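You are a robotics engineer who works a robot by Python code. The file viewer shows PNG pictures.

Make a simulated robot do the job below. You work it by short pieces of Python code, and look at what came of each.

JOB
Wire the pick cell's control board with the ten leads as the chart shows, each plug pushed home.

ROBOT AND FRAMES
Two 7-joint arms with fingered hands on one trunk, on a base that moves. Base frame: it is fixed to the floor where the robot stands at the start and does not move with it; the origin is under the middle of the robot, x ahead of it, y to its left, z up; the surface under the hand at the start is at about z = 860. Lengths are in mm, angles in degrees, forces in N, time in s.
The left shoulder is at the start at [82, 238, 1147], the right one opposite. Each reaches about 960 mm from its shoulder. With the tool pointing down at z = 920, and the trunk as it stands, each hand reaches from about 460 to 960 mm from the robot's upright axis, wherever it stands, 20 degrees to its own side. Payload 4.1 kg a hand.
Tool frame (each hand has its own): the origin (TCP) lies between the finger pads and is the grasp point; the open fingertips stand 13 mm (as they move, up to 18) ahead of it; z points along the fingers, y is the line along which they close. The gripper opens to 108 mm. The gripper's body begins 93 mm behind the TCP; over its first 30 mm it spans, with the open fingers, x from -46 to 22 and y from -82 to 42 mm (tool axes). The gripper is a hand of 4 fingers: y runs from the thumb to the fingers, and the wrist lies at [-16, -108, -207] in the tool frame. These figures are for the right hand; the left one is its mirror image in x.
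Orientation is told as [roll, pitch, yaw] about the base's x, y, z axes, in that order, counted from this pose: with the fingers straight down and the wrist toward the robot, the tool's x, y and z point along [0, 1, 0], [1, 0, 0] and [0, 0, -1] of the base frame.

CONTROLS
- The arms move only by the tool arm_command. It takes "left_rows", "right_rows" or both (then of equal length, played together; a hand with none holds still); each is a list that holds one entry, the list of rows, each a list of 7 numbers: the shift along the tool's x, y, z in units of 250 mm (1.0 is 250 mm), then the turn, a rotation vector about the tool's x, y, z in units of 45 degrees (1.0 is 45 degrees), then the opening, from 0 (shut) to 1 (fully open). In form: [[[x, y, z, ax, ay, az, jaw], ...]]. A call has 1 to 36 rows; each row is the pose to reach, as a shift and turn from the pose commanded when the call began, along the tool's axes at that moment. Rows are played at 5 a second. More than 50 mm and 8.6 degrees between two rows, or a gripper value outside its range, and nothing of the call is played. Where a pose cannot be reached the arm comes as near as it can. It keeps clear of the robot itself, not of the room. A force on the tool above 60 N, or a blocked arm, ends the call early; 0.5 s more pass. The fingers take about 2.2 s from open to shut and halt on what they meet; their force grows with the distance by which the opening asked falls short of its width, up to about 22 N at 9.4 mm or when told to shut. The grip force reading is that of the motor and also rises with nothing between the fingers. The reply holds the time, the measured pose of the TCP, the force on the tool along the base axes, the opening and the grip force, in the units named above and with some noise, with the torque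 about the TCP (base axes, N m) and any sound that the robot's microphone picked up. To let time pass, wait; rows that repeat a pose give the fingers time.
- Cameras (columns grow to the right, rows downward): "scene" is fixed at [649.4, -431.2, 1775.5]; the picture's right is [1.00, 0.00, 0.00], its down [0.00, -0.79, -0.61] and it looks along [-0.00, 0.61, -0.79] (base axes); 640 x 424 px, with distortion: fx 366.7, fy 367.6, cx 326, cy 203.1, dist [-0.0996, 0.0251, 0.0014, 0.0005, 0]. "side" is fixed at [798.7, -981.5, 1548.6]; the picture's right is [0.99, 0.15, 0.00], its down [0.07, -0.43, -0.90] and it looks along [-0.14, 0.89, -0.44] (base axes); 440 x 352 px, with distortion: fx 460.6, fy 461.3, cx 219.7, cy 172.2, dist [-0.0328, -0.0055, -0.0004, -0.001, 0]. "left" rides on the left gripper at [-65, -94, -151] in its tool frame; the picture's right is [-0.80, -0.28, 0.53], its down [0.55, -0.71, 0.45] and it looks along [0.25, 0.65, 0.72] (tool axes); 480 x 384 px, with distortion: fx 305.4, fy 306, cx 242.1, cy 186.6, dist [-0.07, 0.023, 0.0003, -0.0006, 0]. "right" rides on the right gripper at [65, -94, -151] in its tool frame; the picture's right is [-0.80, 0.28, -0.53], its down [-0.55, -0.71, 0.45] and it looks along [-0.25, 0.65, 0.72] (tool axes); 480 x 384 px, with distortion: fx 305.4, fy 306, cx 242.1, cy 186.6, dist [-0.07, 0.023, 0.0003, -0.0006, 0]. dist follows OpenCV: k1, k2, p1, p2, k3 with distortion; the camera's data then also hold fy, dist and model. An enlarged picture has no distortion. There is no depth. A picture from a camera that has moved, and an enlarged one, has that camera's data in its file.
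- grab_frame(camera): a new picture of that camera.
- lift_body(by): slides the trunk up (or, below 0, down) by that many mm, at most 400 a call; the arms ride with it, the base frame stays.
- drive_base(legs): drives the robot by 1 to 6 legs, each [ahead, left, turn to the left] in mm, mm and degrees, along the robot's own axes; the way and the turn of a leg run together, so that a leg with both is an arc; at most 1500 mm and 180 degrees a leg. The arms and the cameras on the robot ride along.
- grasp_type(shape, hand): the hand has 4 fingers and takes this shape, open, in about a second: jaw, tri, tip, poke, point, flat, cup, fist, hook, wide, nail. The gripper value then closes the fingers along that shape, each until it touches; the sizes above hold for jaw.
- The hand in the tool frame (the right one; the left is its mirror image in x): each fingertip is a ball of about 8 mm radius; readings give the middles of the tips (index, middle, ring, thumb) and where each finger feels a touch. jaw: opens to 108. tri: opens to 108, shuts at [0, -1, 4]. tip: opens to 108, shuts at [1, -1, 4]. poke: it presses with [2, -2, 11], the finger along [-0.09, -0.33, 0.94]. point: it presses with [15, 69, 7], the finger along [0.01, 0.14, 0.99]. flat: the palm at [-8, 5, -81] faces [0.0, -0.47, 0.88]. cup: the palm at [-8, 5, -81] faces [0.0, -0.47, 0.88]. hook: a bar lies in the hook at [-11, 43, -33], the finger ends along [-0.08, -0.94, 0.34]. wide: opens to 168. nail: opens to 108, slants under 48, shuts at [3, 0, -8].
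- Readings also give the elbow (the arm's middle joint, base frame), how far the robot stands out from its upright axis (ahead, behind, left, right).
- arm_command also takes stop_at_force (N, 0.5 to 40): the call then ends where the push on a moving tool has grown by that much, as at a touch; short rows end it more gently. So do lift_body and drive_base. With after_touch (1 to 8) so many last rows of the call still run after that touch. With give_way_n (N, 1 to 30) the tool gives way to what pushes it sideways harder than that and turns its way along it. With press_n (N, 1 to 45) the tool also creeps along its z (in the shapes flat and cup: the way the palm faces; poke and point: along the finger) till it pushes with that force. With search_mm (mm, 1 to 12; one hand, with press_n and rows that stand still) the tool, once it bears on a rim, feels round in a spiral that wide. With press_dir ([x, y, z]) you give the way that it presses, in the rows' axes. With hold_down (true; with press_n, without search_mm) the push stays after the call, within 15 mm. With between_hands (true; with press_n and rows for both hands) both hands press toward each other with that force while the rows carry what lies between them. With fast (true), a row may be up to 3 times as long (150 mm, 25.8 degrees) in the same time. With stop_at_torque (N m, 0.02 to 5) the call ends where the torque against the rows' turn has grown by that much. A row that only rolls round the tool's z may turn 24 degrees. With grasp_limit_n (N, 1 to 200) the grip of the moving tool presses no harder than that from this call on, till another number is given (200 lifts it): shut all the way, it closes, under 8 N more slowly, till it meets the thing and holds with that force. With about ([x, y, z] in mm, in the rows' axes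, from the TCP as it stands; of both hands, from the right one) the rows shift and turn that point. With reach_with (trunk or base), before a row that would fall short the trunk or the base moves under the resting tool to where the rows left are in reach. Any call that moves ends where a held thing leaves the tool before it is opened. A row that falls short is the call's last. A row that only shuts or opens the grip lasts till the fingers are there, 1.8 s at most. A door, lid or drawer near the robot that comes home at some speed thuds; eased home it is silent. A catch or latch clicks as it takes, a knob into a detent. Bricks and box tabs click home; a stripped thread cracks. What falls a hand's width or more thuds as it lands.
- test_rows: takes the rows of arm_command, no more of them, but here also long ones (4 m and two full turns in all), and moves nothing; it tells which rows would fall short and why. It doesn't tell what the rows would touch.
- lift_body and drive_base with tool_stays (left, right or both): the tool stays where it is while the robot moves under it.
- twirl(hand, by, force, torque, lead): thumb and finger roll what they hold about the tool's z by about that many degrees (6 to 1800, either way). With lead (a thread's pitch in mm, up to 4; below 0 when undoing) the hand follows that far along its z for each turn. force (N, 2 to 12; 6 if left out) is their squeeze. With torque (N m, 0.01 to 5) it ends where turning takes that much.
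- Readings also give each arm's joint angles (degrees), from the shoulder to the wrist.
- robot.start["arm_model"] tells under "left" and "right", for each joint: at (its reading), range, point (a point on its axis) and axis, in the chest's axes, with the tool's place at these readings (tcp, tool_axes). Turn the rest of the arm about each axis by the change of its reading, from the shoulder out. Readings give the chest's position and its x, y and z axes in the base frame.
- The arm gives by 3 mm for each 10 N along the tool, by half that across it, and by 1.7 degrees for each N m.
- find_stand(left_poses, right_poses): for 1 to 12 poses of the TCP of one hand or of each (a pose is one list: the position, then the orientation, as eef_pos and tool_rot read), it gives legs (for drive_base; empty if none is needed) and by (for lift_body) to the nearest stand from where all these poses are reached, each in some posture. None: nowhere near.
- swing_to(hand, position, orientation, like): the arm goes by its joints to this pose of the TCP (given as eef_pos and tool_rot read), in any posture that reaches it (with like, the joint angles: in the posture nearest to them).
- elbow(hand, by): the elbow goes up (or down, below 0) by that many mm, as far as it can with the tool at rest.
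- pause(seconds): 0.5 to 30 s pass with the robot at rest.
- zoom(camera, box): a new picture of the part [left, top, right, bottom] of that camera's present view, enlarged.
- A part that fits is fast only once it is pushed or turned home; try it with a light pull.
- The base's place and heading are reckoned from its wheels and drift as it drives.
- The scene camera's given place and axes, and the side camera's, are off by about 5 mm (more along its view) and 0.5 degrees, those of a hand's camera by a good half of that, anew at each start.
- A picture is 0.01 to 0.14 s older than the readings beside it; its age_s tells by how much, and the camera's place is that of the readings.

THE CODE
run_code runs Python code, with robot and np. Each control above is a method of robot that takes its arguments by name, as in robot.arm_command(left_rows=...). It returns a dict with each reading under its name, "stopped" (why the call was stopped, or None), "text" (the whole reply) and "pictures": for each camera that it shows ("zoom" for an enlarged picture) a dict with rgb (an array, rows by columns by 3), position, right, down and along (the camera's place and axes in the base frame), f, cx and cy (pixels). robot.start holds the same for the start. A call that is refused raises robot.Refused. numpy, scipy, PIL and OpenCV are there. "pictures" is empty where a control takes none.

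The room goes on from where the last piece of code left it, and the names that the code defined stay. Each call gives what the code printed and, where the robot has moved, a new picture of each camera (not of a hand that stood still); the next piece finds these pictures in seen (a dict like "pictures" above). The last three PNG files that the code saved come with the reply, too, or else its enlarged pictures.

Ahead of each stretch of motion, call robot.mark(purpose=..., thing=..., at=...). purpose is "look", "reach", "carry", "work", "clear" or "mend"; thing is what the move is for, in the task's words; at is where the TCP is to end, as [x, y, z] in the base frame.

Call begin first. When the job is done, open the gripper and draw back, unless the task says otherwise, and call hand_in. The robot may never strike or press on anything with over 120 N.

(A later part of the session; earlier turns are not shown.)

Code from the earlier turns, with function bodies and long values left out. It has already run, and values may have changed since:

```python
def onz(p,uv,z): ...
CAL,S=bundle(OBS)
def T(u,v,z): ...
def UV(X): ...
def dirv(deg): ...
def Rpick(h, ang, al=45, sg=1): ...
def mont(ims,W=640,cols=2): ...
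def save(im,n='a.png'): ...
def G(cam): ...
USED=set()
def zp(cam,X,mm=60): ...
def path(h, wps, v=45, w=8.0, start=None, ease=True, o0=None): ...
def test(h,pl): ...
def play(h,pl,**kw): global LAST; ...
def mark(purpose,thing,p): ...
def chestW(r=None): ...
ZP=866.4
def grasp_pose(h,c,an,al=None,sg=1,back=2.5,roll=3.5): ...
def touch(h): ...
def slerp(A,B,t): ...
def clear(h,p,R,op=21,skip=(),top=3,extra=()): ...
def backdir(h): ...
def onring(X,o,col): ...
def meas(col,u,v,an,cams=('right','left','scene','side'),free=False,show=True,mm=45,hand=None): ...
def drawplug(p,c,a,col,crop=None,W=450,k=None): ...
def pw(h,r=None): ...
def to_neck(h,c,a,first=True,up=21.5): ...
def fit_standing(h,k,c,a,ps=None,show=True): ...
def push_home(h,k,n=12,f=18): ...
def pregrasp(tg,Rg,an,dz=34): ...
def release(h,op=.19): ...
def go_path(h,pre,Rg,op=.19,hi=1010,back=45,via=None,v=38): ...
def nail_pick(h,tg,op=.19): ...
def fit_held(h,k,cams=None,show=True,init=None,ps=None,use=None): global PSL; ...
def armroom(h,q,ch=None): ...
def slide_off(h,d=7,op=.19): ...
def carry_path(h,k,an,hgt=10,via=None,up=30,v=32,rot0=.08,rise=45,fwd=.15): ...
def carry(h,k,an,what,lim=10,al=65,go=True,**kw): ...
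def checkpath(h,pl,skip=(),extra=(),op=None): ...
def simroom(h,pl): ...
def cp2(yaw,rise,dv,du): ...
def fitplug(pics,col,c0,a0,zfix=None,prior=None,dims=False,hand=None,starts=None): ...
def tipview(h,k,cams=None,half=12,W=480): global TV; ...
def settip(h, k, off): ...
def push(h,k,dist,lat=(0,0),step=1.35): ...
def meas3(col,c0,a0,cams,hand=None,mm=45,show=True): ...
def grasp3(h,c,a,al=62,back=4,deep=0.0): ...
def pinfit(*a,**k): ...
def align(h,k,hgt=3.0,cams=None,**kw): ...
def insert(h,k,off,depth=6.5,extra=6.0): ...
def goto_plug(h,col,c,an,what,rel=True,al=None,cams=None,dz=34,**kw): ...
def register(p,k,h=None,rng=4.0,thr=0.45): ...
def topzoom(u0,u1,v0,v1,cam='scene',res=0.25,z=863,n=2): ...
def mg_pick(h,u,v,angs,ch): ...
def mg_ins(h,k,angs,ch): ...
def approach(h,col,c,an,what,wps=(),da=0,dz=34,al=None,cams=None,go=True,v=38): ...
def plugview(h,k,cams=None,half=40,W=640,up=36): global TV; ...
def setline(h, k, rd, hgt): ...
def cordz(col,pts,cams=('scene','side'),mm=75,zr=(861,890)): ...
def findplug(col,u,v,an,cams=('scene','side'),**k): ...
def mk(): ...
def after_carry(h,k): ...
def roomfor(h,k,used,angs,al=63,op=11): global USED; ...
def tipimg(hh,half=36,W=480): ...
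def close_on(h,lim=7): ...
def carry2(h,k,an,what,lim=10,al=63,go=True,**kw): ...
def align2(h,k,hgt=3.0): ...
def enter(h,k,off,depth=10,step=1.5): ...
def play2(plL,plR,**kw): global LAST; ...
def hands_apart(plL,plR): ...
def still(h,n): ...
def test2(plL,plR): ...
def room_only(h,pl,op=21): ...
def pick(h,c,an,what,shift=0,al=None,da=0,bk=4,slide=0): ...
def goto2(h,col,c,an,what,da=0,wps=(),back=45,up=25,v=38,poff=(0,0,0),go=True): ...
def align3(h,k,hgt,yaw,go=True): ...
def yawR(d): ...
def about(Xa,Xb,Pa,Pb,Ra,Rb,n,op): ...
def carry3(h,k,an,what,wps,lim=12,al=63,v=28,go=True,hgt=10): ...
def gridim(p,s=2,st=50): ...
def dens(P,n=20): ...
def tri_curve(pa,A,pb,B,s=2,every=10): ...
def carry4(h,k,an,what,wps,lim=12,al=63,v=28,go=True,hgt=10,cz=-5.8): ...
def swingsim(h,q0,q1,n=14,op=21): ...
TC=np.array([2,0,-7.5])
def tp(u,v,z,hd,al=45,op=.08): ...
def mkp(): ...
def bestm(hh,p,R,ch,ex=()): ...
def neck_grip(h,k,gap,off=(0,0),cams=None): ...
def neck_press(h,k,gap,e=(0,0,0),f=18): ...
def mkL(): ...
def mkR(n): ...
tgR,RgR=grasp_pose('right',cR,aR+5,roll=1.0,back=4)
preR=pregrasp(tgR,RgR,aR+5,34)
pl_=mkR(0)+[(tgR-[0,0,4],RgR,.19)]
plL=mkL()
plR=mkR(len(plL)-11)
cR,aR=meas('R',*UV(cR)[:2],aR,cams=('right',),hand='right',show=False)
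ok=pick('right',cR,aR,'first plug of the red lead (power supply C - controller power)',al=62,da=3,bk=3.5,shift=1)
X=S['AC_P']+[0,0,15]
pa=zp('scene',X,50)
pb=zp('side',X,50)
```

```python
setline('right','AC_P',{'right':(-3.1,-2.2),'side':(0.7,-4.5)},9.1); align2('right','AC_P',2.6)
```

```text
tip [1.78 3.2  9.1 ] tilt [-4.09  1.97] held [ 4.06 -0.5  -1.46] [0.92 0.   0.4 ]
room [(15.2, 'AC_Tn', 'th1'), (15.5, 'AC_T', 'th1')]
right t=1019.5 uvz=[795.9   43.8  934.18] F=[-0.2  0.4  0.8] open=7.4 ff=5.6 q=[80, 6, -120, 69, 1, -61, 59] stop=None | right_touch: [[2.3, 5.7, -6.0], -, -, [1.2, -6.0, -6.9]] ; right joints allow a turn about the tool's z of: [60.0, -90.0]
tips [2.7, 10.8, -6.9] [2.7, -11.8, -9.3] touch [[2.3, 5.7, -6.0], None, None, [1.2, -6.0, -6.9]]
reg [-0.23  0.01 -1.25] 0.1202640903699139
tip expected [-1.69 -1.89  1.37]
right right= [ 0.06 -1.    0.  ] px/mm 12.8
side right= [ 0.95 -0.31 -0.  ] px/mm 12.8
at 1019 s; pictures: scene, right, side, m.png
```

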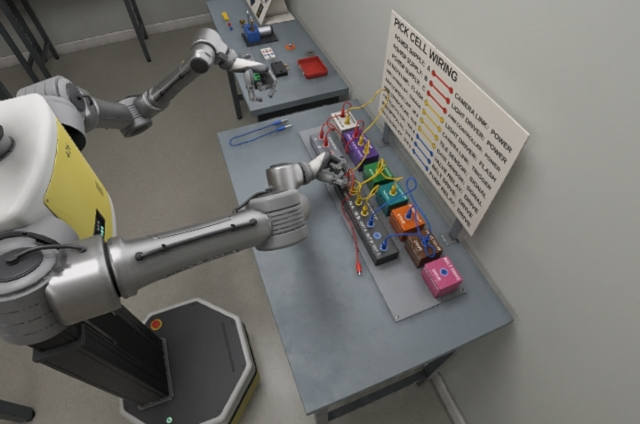

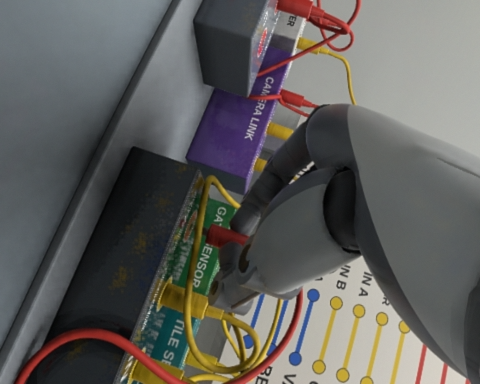

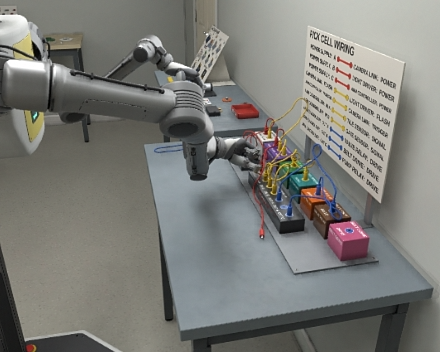

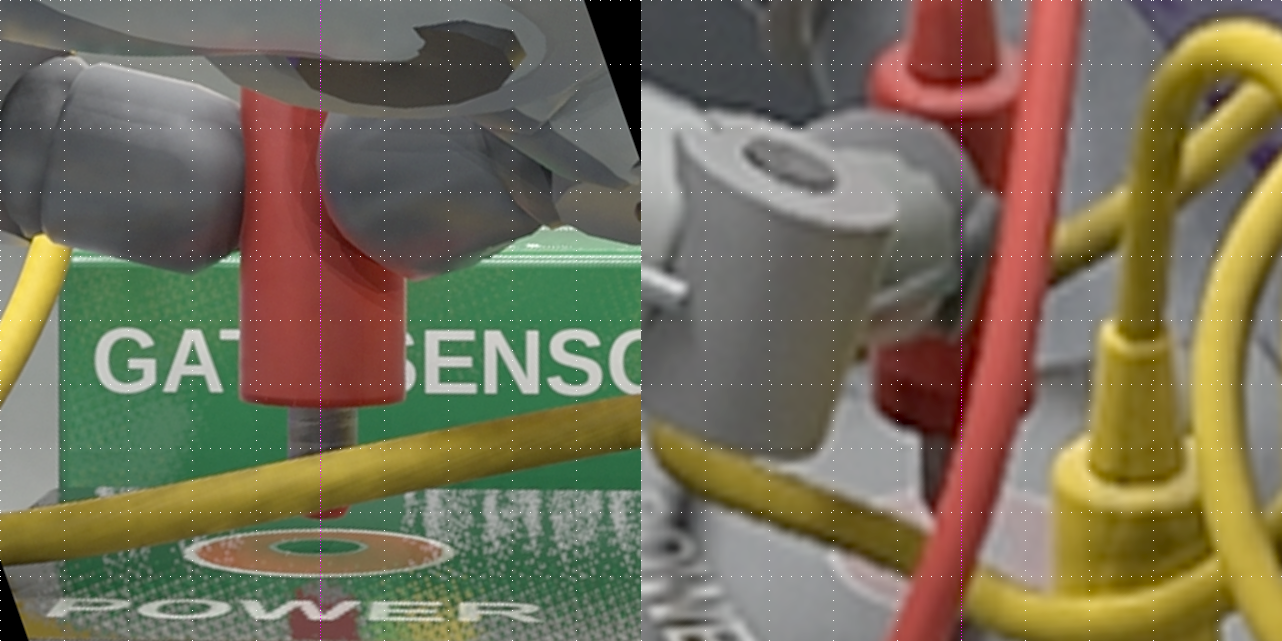

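```python
enter('right','AC_P',(-0.62,-0.29,2.4),depth=5.5)
```

```text
right t=1021.2 uvz=[797.58  45.45 929.38] F=[0.3 0.  4.1] open=7.1 ff=10.6 q=[80, 6, -120, 67, 1, -61, 59] stop=None | right_touch: [[1.3, 6.2, -5.6], -, -, [0.9, -5.9, -7.2]] ; right joints allow a turn about the tool's z of: [60.0, -90.0]
tips [2.8, 11.2, -7.6] [2.7, -11.8, -9.3] touch [[1.3, 6.2, -5.6], None, None, [0.9, -5.9, -7.2]]
tip expected [-0.03  1.24 -2.8 ]
right right= [ 0.06 -1.    0.  ] px/mm 12.8
side right= [ 0.95 -0.31 -0.  ] px/mm 12.8
at 1021 s; pictures: scene, right, side, m.png
```

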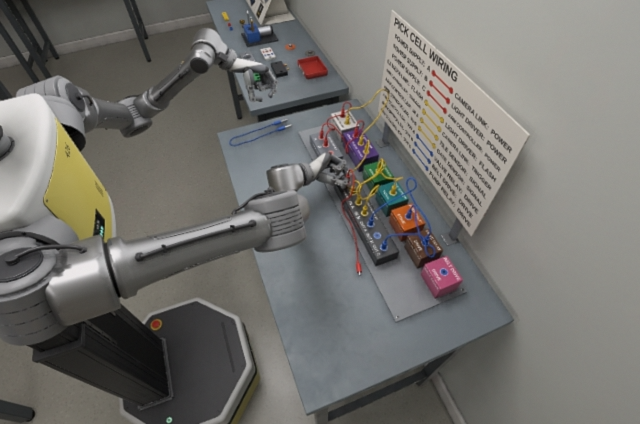

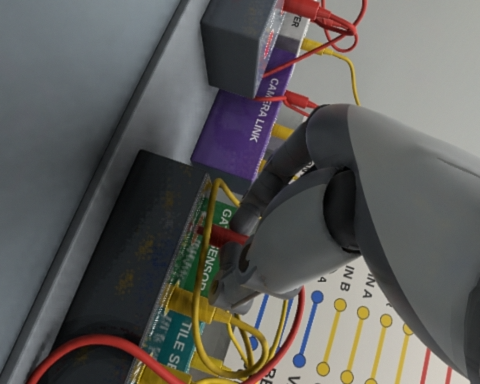

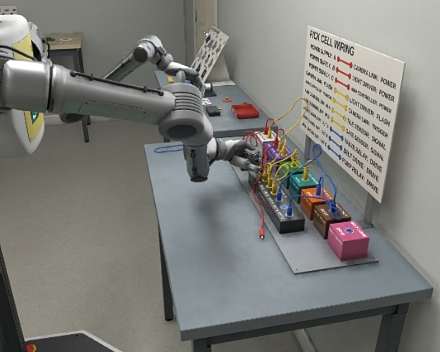

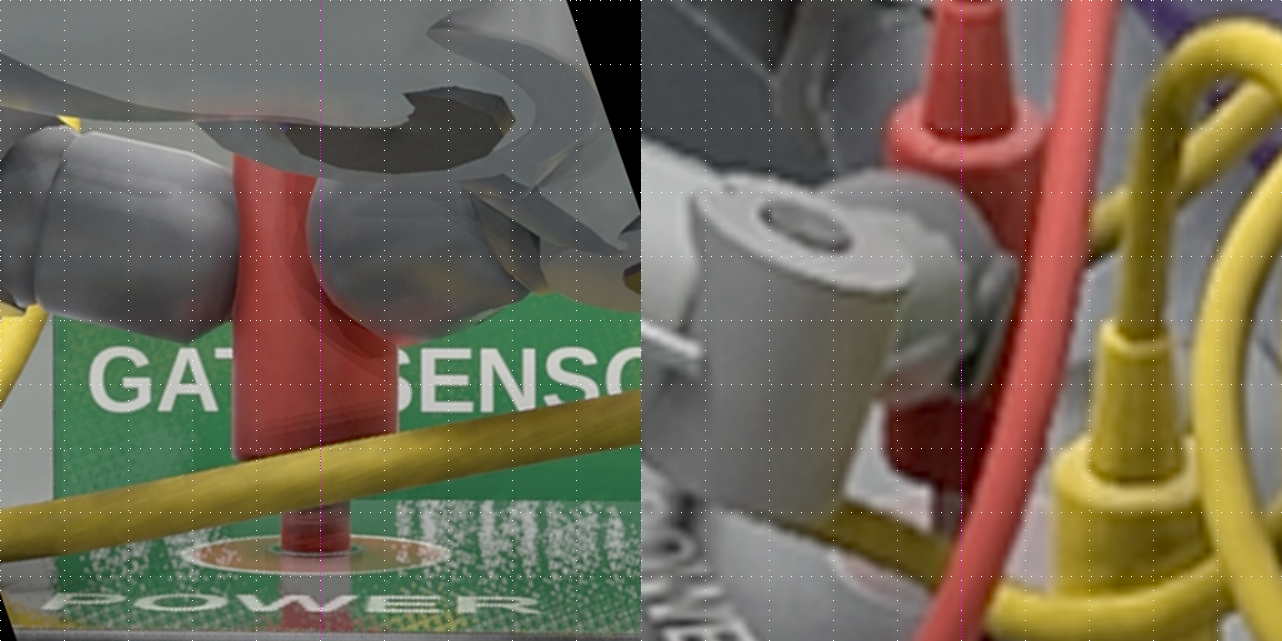

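```python
ok=push('right','AC_P',13.5,lat=(-0.3,0),step=1.4);print(ok)
if ok: USED.add('AC_P')
```

```text
room [(8.9, 'AC', 'idx0'), (12.1, 'AC_T', 'th1'), (15.6, 'AC_Tn', 'th1')]
right t=1024.2 uvz=[797.08  45.   919.58] F=[ 1.1 -0.2 15.6] open=7.0 ff=22.3 q=[78, 5, -121, 65, 0, -60, 59] stop=None | right_touch: [[1.6, 6.4, -7.2], -, -, [1.8, -5.1, -6.0]] ; right joints allow a turn about the tool's z of: [60.0, -90.0] ; heard: snap
tips [3.3, 9.7, -7.9] [2.0, -10.4, -8.5] touch [[1.6, 6.4, -7.2], None, None, [1.8, -5.1, -6.0]]
right right= [ 0.06 -1.    0.  ] up= [0.1  0.01 0.99] px/mm 12.5
side right= [ 0.95 -0.31 -0.  ] up= [0.14 0.42 0.9 ] px/mm 12.5
True
at 1024 s; pictures: scene, right, side, m.png
```

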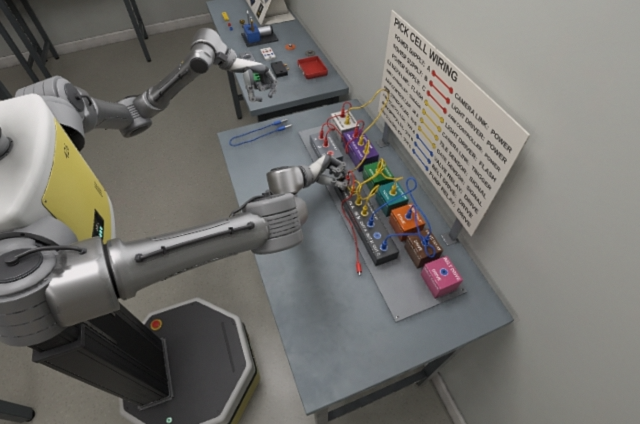

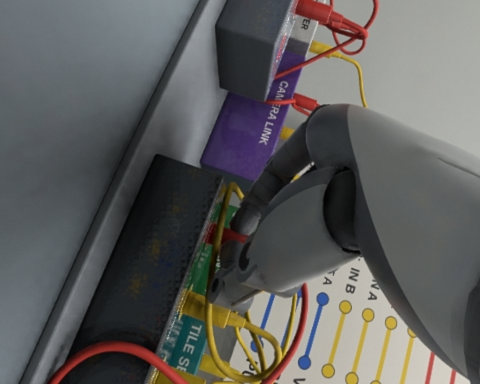

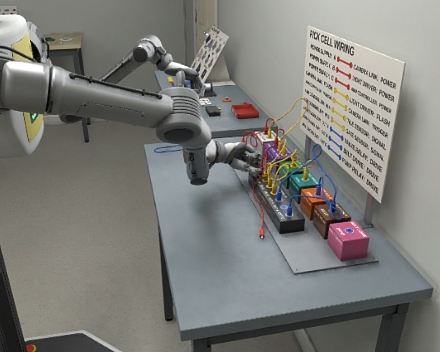

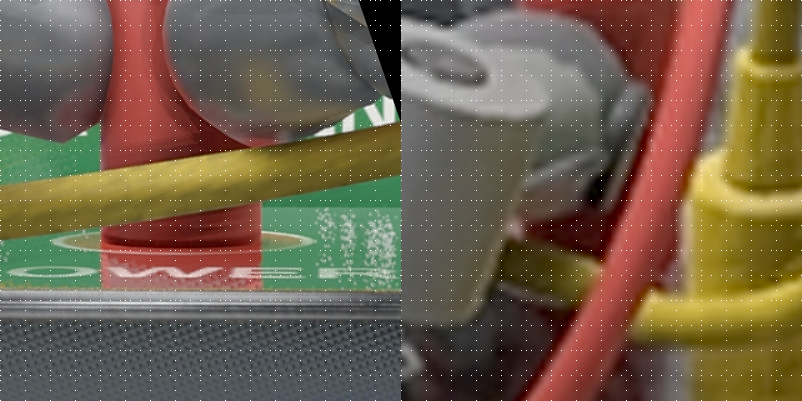

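```python
g=G('scene');c0=onz(g,(359,270),ZP);print(UV(c0))
cR,aR=meas('R',*UV(c0)[:2],-110,cams=('scene','side'),show=False)
c3,a3=meas3('R',cR,dirv(aR),('scene','side'),show=False)
for da in (-15,-10,0,10,15):
    tg,Rg=grasp_pose('left',cR,aR+da,al=63,roll=1.0,back=4);b=bestm('left',tg,Rg,chestW());print(da,clear('left',tg,Rg,top=3),round(b[0]))
print('L PS_C',roomfor('left','PS_C',USED,[15,20,25,30,35]))
ims=[drawplug(zp(cm,cR,45),c3,a3,'R') for cm in ('scene','side')]+[zp(cm,T(760,-80,900),170)['rgb'] for cm in ('scene','side')]
save(mont(ims,700,2),'m.png')
```

```text
[ 714.72 -227.19  866.4 ]
plug [ 716.73 -221.32  866.4 ] ang -106.3 az 0.00 {'scene': '49/52', 'side': '31/52'}
plug [ 716.4  -221.74  867.5 ] ang -105.7 az -0.05 {'scene': '46/52', 'side': '37/52'}
-15 [(-11.0, 'AC', 'ring1'), (-2.3, 'plate', 'idx0'), (4.8, 'table', 'th1')] 41
-10 [(-11.0, 'AC', 'ring1'), (-2.5, 'plate', 'idx0'), (4.8, 'table', 'th1')] 41
0 [(-10.1, 'AC', 'ring0'), (-2.7, 'plate', 'idx0'), (4.8, 'table', 'th1')] 40
10 [(-10.0, 'AC', 'idx2'), (-2.7, 'plate', 'idx0'), (4.8, 'table', 'th1')] 38
15 [(-10.0, 'AC', 'idx2'), (-2.6, 'plate', 'idx0'), (4.8, 'table', 'th1')] 36
L PS_C [(15, 2.3, 'PS_B', 'th1', 67), (20, 5.6, 'PS_B', 'th1', 64), (25, 8.9, 'PS_B', 'th1', 61), (30, 12.2, 'PS_B', 'th1', 59), (35, 15.4, 'PS_B', 'th1', 58)]
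at 1024 s; pictures: m.png
```

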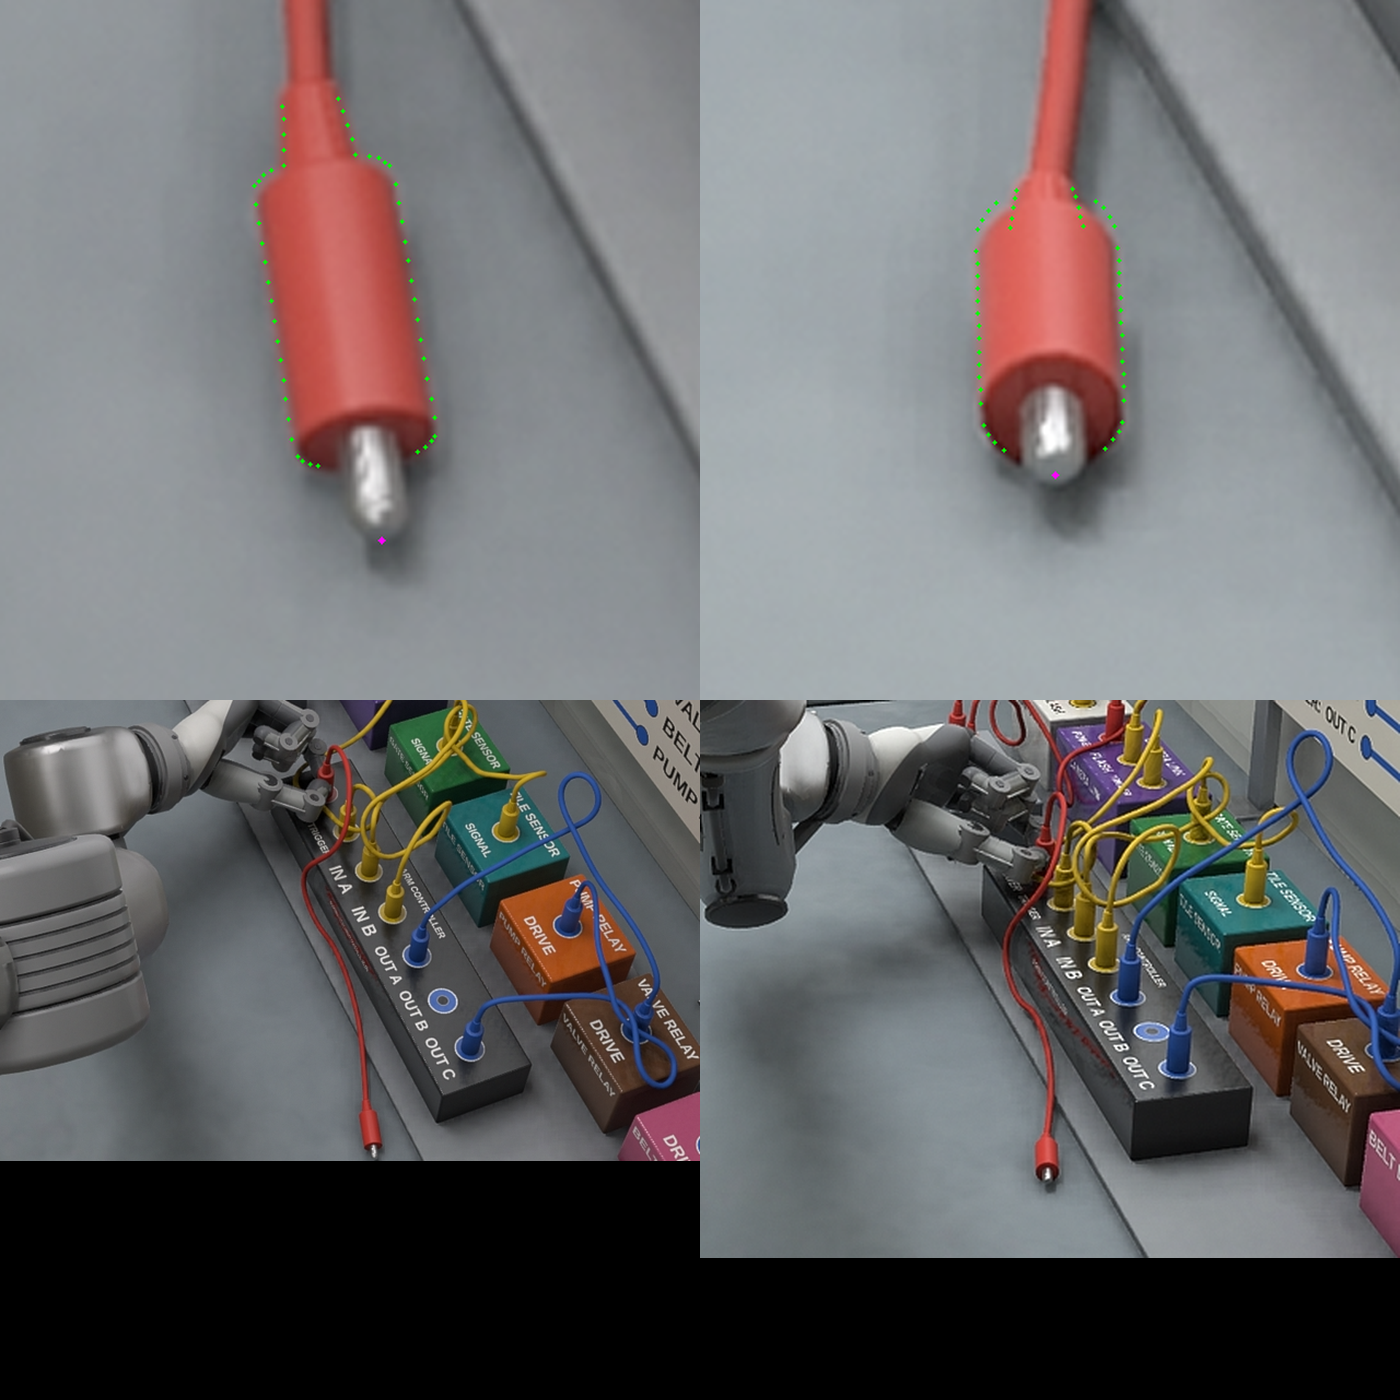

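```python
h='right'
def mkp():
    p0,Rs=pw(h)
    return path(h,[(p0+backdir(h)*45+[0,0,10],Rs,.19),tp(712,0,960,-24,58,.16),tp(712,-150,935,-18,48,.1),tp(729,-215,897,-15),tp(734,-223,883,-15)],v=32,w=6,o0=.19)
pl=mkp();ok=checkpath(h,pl[1:],extra=[(cR,aR)]);ar=simroom(h,pl)
w=[tp(734,-223,873,-15),tp(724,-220,871.5,-15),tp(690,-212,871,-15)]
print([clear(h,p,R,op=9,top=2) for p,R,o in w])
if ok and ar>15:
    release(h)
    mark('reach','second plug of the red lead, to sweep it clear of the controller',w[0][0]);play(h,mkp())
    p0,Rs=pw(h);print('tips at',UV(p0+Rs@TC))
    cR,aR=meas('R',716.5,-221.5,-106,cams=('right',),hand='right')
```

```text
rows 13 least room [((11.1, 'plate', 'idx0'), 12), ((15.1, 'plug0', 'th0'), 11)] | every row is in reach
arm room ((91, 'table'), 0, 26, 0) least margin 26 end q [  68   48 -113   89  -34  -26   73]
[[(1.1, 'plate', 'idx0'), (9.6, 'AC', 'ring1')], [(3.6, 'plate', 'idx0'), (9.1, 'table', 'idx1')], [(8.6, 'table', 'idx1'), (35.5, 'plate', 'idx0')]]
right t=1025.6 uvz=[798.09  43.43 920.48] F=[ 0.  -1.5  0. ] open=21.8 ff=0.1 q=[78, 5, -121, 66, 0, -60, 59] stop=None | right joints allow a turn about the tool's z of: [60.0, -90.0]
right t=1029.0 uvz=[ 737.36 -226.63  878.  ] F=[-0.3 -0.5 -0.4] open=9.8 ff=0.0 q=[68, 49, -113, 91, -33, -28, 72] stop=None | right joints allow a turn about the tool's z of: [210.0, -280.0]
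tips at [ 730.87 -224.85  881.88]
plug [ 716.03 -220.46  866.4 ] ang -105.4 az -0.00 {'right': '49/52'}
at 1029 s; pictures: scene, right, side, m.png
```

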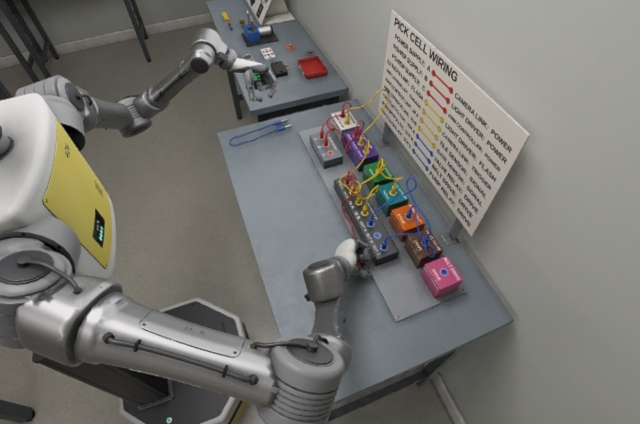

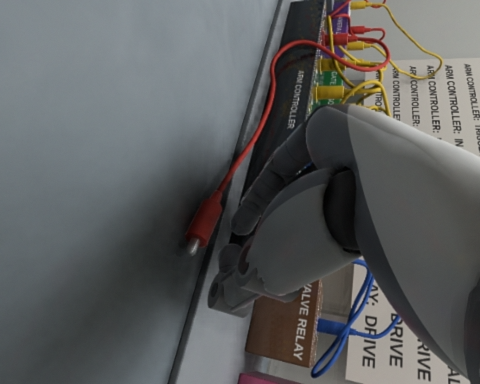

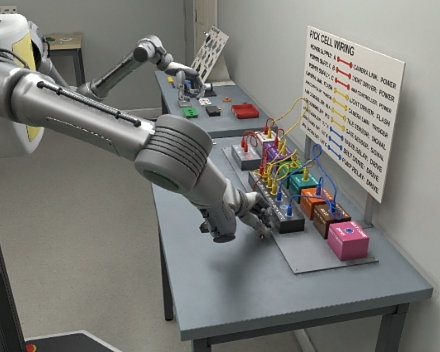

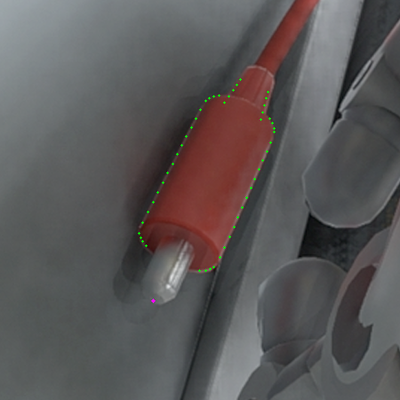

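```python
w=[tp(733.5,-222,873.5,-15),tp(724,-219,872,-15),tp(694,-211,871.5,-15)]
pl=path(h,w,v=7,w=4.5);checkpath(h,pl)
mark('carry','second plug of the red lead, swept clear of the controller',w[-1][0])
r=play(h,pl);touch(h)
p0,Rs=pw(h);Ra=Rpick(h,125,58);park=T(590,-430,1020)
pl=path(h,[(p0+[0,0,16]+dirv(-15)*6,Rs,.08),(p0+[0,0,60]+T(0,-15,0),Rs,.14),(T(640,-340,990),slerp(Rs,Ra,.7),.19),(park,Ra,.19)],v=35,w=8)
ok=checkpath(h,pl[1:]);ar=simroom(h,pl)
if ok and ar>15:
    mark('clear','second plug of the red lead',park);play(h,pl)
    g=G('scene');save(gridim(zp('scene',T(680,-210,866),70)),'a.png')
    try: cR,aR=meas('R',676,-210,-112,cams=('scene',))
    except Exception as e: print(e)
```

```text
rows 9 least room [((1.2, 'plate', 'idx0'), 1), ((2.3, 'plate', 'idx0'), 2)] | every row is in reach
right t=1031.2 uvz=[ 702.5  -210.26  868.3 ] F=[ 0.2 -0.2 -0.7] open=9.9 ff=0.1 q=[68, 48, -116, 96, -32, -35, 70] stop=None | right joints allow a turn about the tool's z of: [200.0, -50.0]
tips [2.4, 13.5, -7.1] [0.8, -13.2, -9.6] touch None
rows 14 least room [((49.5, 'AC', 'idx0'), 0), ((61.5, 'AC', 'idx0'), 1)] | every row is in reach
arm room ((112, 'table'), 0, 31, 0) least margin 13 end q [  88   83 -134   97   10   36  101]
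right t=1034.7 uvz=[ 588.93 -430.18 1021.5 ] F=[-1.  -0.6  0.3] open=19.9 ff=0.0 q=[82, 85, -126, 97, 3, 36, 106] stop=None | right joints allow a turn about the tool's z of: [30.0, -320.0]
plug [ 686.45 -213.41  866.4 ] ang -114.7 az 0.00 {'scene': '46/52'}
at 1035 s; pictures: scene, right, side, a.png, m.png
```

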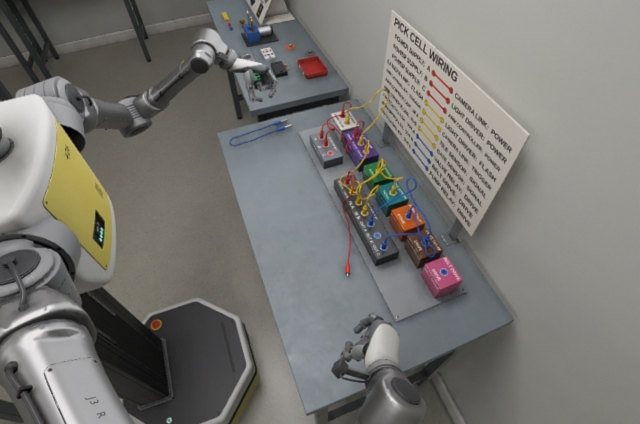

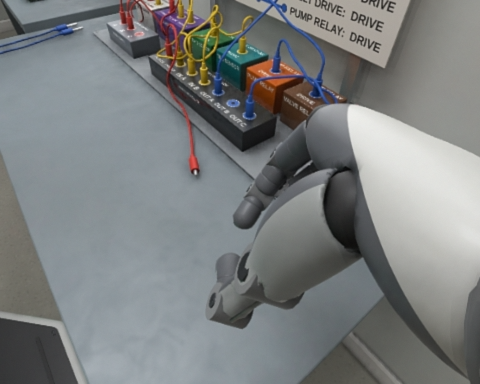

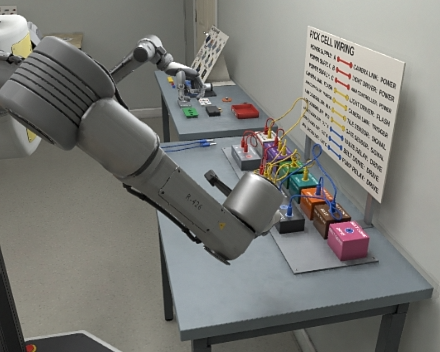

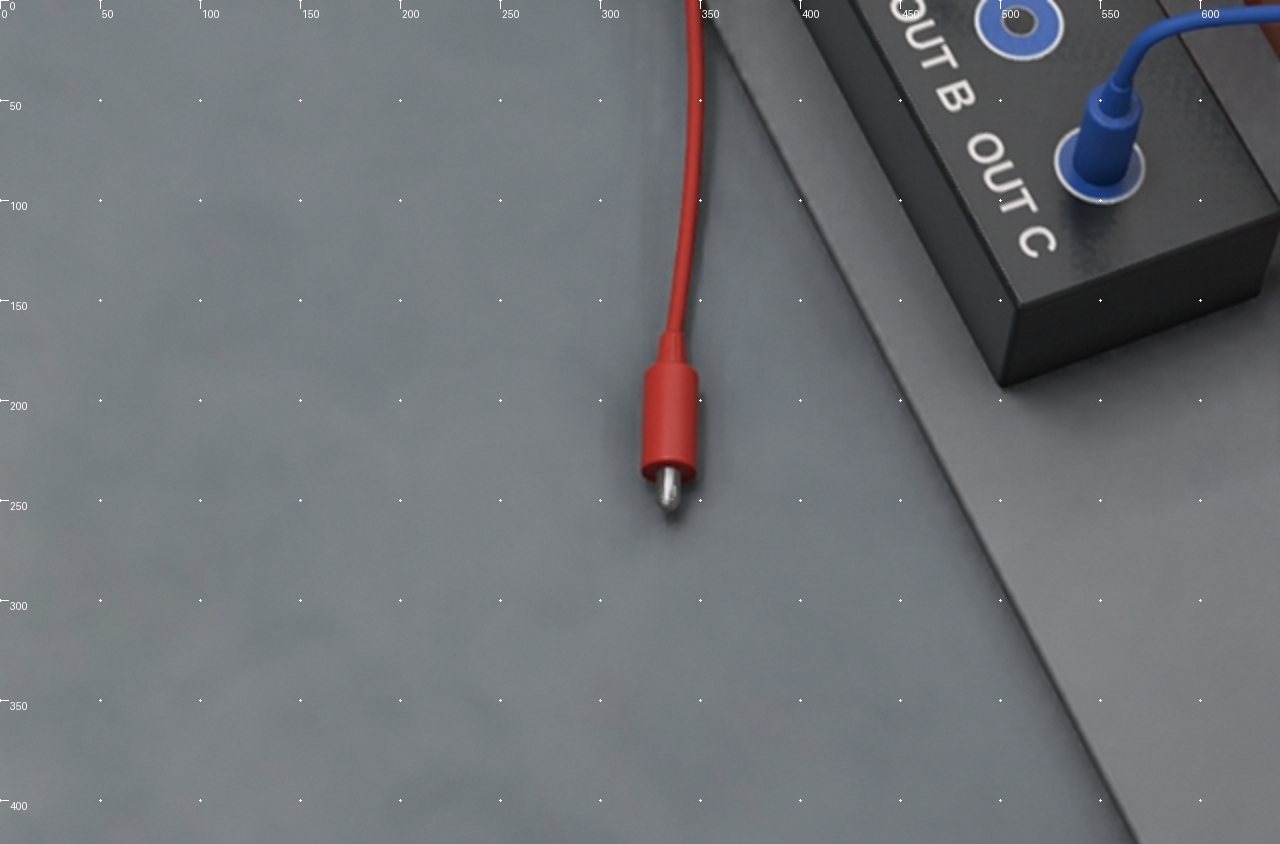

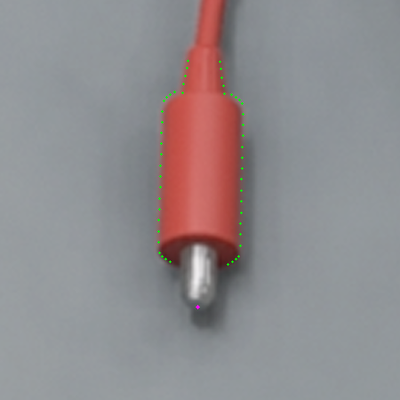

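```python
for al in (62,66):
  for da in (0,6,12):
    tg,Rg=grasp_pose('left',cR,aR+da,al=al,roll=1.0,back=4);pre=pregrasp(tg,Rg,aR+da,34);print(al,da,clear('left',tg,Rg,top=3),clear('left',pre,Rg,top=1))
c2,an2=approach('left','R',cR,aR,'second plug of the red lead (power supply C - controller power)',wps=[(640,60,1030,.4),(665,-120,975,.8)],da=10,al=64,cams=('left',),go=False)
```

```text
62 0 [(4.7, 'table', 'th1'), (6.6, 'plate', 'ring1'), (7.0, 'AC', 'ring0')] [(9.2, 'AC', 'ring1')]
62 6 [(4.7, 'table', 'th1'), (8.3, 'plate', 'ring1'), (12.2, 'AC', 'ring0')] [(14.1, 'AC', 'mid1')]
62 12 [(4.7, 'table', 'th1'), (10.7, 'plate', 'mid1'), (17.5, 'AC', 'ring0')] [(18.1, 'AC', 'mid1')]
66 0 [(5.2, 'table', 'th1'), (9.6, 'plate', 'ring1'), (9.8, 'AC', 'ring0')] [(11.0, 'AC', 'ring1')]
66 6 [(5.2, 'table', 'th1'), (11.1, 'plate', 'ring1'), (14.4, 'AC', 'ring0')] [(15.2, 'AC', 'mid1')]
66 12 [(5.2, 'table', 'th1'), (12.3, 'plate', 'mid1'), (18.2, 'AC', 'idx2')] [(19.0, 'AC', 'mid1')]
rows 17 least room [((17.2, 'AC', 'mid1'), 16), ((23.9, 'AC', 'mid1'), 15)] | every row is in reach
arm room ((103, 'table'), 16, 30, 0) least margin 14 end q [ 34   7 -43  87  23 -62  50]
NOT MOVED
at 1035 s; pictures: scene, side
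```

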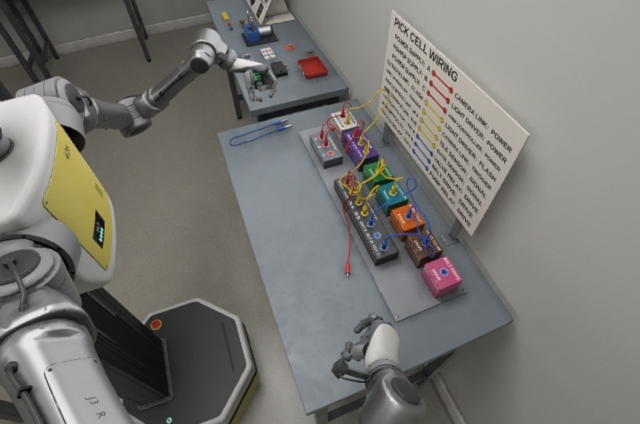

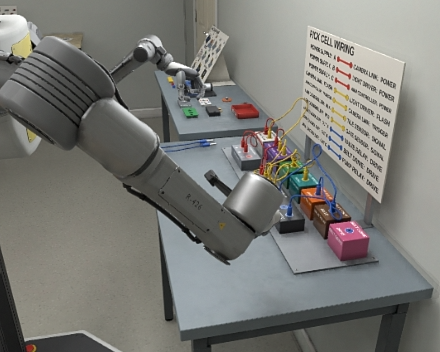

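```python
c2,an2=approach('left','R',cR,aR,'second plug of the red lead (power supply C - controller power)',wps=[(640,60,1030,.4),(665,-120,975,.8)],da=6,al=63,cams=('left',))
```

```text
rows 17 least room [((14.3, 'AC', 'mid1'), 16), ((21.5, 'AC', 'mid1'), 15)] | every row is in reach
arm room ((104, 'table'), 16, 31, 0) least margin 15 end q [ 35   8 -42  86  28 -61  44]
left t=1039.3 uvz=[ 697.14 -185.71  897.2 ] F=[-0.2  1.5  0.6] open=21.0 ff=0.1 q=[38, 12, -47, 88, 30, -58, 50] stop=None | left joints allow a turn about the tool's z of: [90.0, -90.0]
arm ((112, 'table'), array([ 386.,  184., 1030.]))
plug [ 682.82 -211.55  866.39] ang -114.6 az 0.00 {'left': '51/51'}
at 1039 s; pictures: scene, left, side, m.png
```

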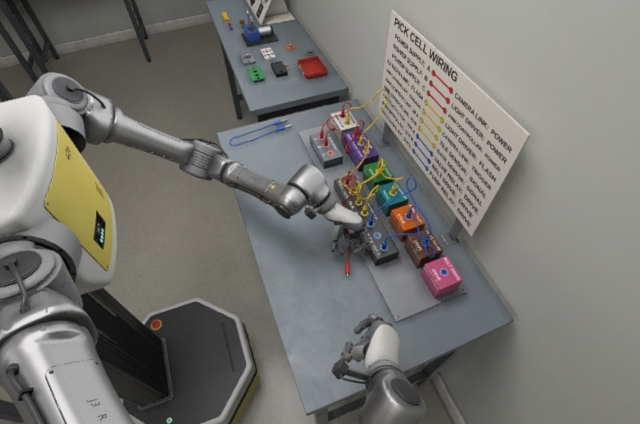

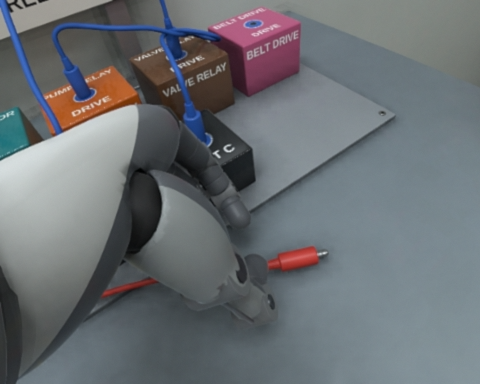

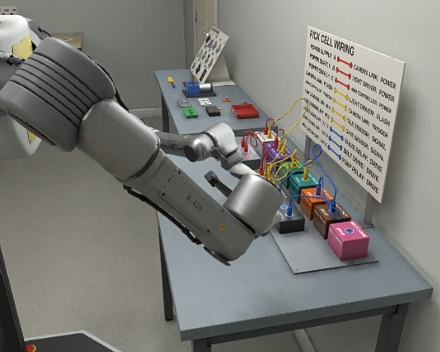

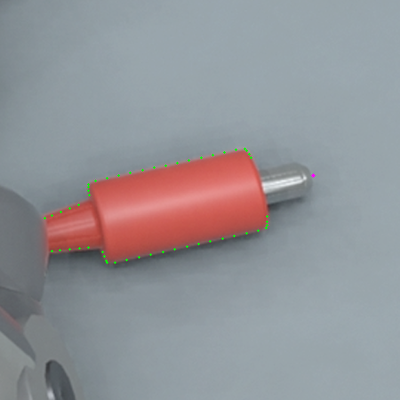

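```python
ok=pick('left',c2,an2,'second plug of the red lead (power supply C - controller power)',al=63,da=5,bk=3.5);print(ok)
if ok:
    carry3('left','PS_C',27,'second plug of the red lead',[(680,-195,930,.12),(690,-90,1050,.55),(715,60,1090,.9),(770,170,1030,1.0),(792,186,985,1.0)],al=63,hgt=12,v=32)
```

```text
room [(4.8, 'table', 'th1'), (10.7, 'plate', 'ring1'), (15.3, 'AC', 'ring0')]
path room (7.8, 'table', 'th1')
left t=1040.5 uvz=[ 681.46 -210.12  866.1 ] F=[ 0.   0.5 -0.1] open=21.0 ff=0.0 q=[38, 11, -53, 84, 28, -53, 54] stop=None | left joints allow a turn about the tool's z of: [40.0, -80.0]
err [ 2.3  -0.3  -3.09]
left t=1041.8 uvz=[ 684.28 -210.02  861.6 ] F=[-0.1 -0.4  2.9] open=21.1 ff=0.0 q=[38, 11, -53, 83, 28, -52, 53] stop=None | left_mean force: [0.55, 0.12, 4.06] ; left_touch: [[3.2, 13.4, -0.2], -, -, -] ; right_mean force: [0.37, 0.55, 0.02] ; left joints allow a turn about the tool's z of: [40.0, -80.0]
tips [-1.7, 18.7, -7.9] [-0.7, -18.9, -8.9] touch [[3.2, 13.4, -0.2], None, None, None]
err [-0.53 -0.39  1.41]
left t=1043.7 uvz=[ 683.69 -210.44  860.  ] F=[ 1.1 -0.3  3.6] open=10.5 ff=6.5 q=[38, 11, -53, 83, 28, -52, 53] stop=None | left_mean force: [0.33, 0.21, 2.46] ; left_touch: [[0.4, 6.7, -5.2], -, -, [0.6, -5.6, -6.6]] ; right_mean force: [-0.07, -0.23, 0.13] ; left joints allow a turn about the tool's z of: [40.0, -80.0]
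tips [-2.4, 12.4, -8.3] [-1.0, -12.7, -9.6] touch [[0.4, 6.7, -5.2], None, None, [0.6, -5.6, -6.6]]
True
rows 23 least room [((13.7, 'PS_Bn', 'th1'), 22), ((17.6, 'PS_Bn', 'th1'), 21)] | every row is in reach
arm room ((106, 'table'), 0, 34, 0) least margin 20 end q [ 35  51 -63  90 -25 -30  23]
left t=1049.4 uvz=[799.14 191.15 939.8 ] F=[0.1 0.5 0.4] open=7.6 ff=5.8 q=[35, 51, -63, 90, -26, -30, 24] stop=None | left_touch: [[-1.6, 5.0, -6.7], -, -, [-0.8, -5.3, -8.0]] ; left joints allow a turn about the tool's z of: [240.0, -170.0]
tips [-3.1, 10.3, -8.0] [-2.2, -12.3, -8.9] touch [[-1.6, 5.0, -6.7], None, None, [-0.8, -5.3, -8.0]]
reg [-0.44 -3.16 -0.73] 0.06395643871370106
tip expected [-0.47 -1.72  8.26]
left right= [-0.06 -1.    0.  ] px/mm 10.0
side right= [ 0.96 -0.28 -0.  ] px/mm 10.0
at 1049 s; pictures: scene, left, side, m.png
```

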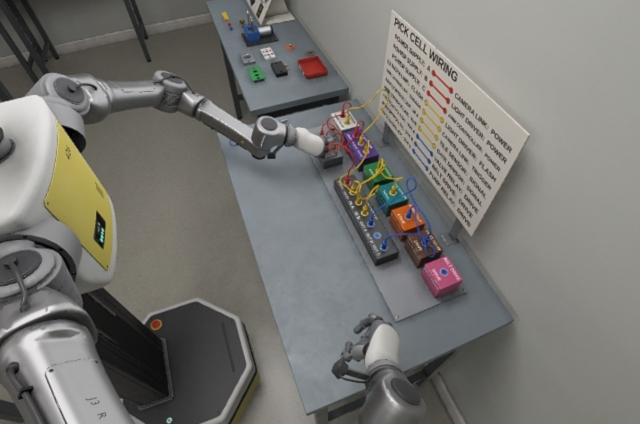

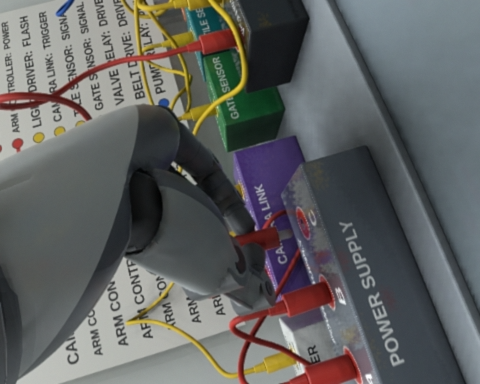

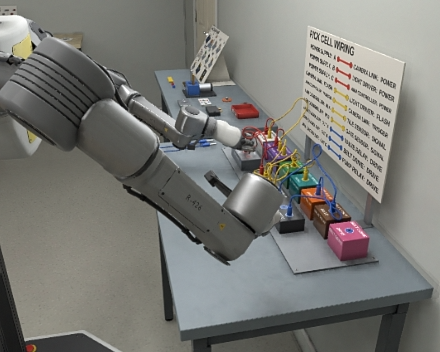

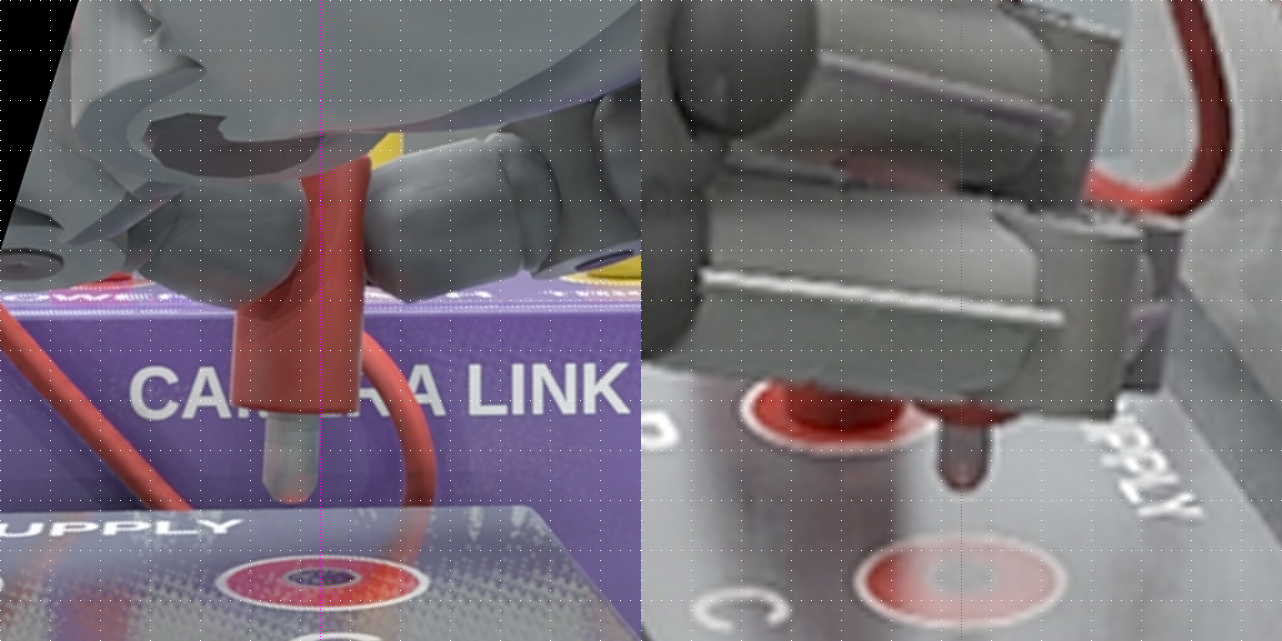

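```python
TV0=dict(TV);plugview('left','PS_C',cams=('scene','side','right'),up=30,half=40,W=480);TV.update(TV0)
```

```text
scene right= [ 0.92 -0.38  0.  ] px/mm 6.0
side right= [ 0.96 -0.28 -0.  ] px/mm 6.0
right right= [ 0.93 -0.36 -0.  ] px/mm 6.0
at 1049 s; pictures: m.png
```

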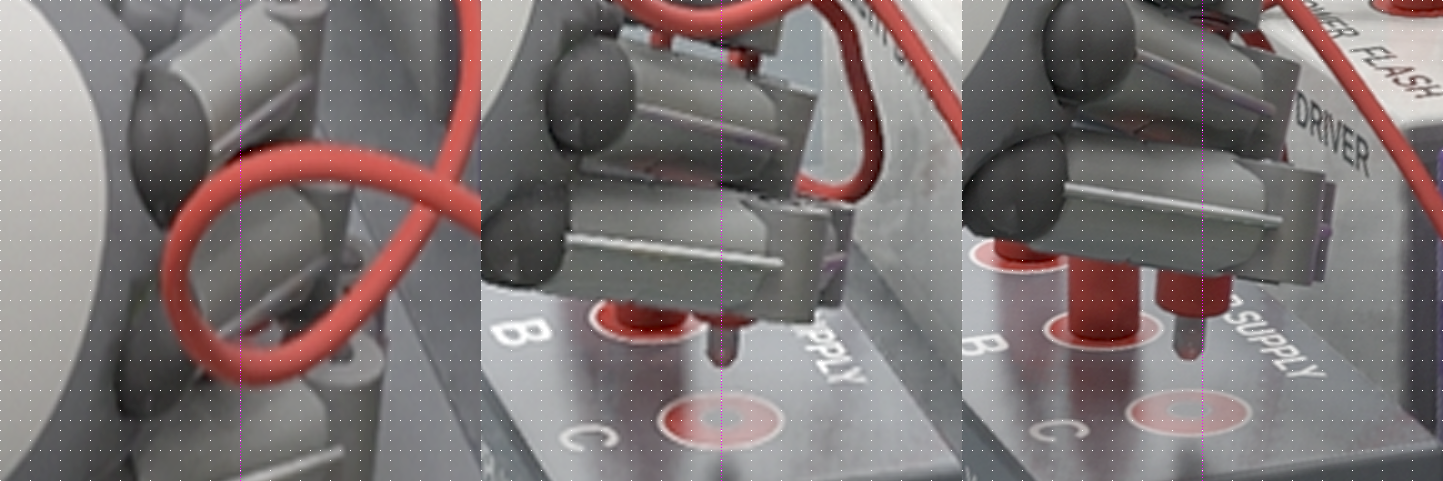

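```python
setline('left','PS_C',{'left':(-3.35,-2.3),'side':(0.3,-4.3)},7.8); align2('left','PS_C',2.8)
```

```text
tip [1.27 3.28 7.8 ] tilt [-3.73  2.54] held [-2.43 -2.22  0.24] [-0.91 -0.08  0.42]
room [(15.9, 'PS_B', 'th1'), (17.0, 'PS_Bn', 'th1')]
left t=1050.3 uvz=[796.55 184.64 934.77] F=[-0.1 -0.5  0.3] open=8.2 ff=5.4 q=[30, 48, -57, 88, -36, -27, 28] stop=None | left_touch: [[-2.0, 6.6, -6.3], -, -, [-1.3, -5.6, -7.3]] ; left joints allow a turn about the tool's z of: [250.0, -160.0]
tips [-3.1, 10.3, -8.0] [-2.2, -12.3, -8.9] touch [[-2.0, 6.6, -6.3], None, None, [-1.3, -5.6, -7.3]]
reg [-0.06 -1.64  0.26] 0.23239870217238237
tip expected [1.01 0.35 4.24]
left right= [-0.05 -1.    0.  ] px/mm 12.8
side right= [ 0.96 -0.28 -0.  ] px/mm 12.8
at 1050 s; pictures: scene, left, side, m.png
```

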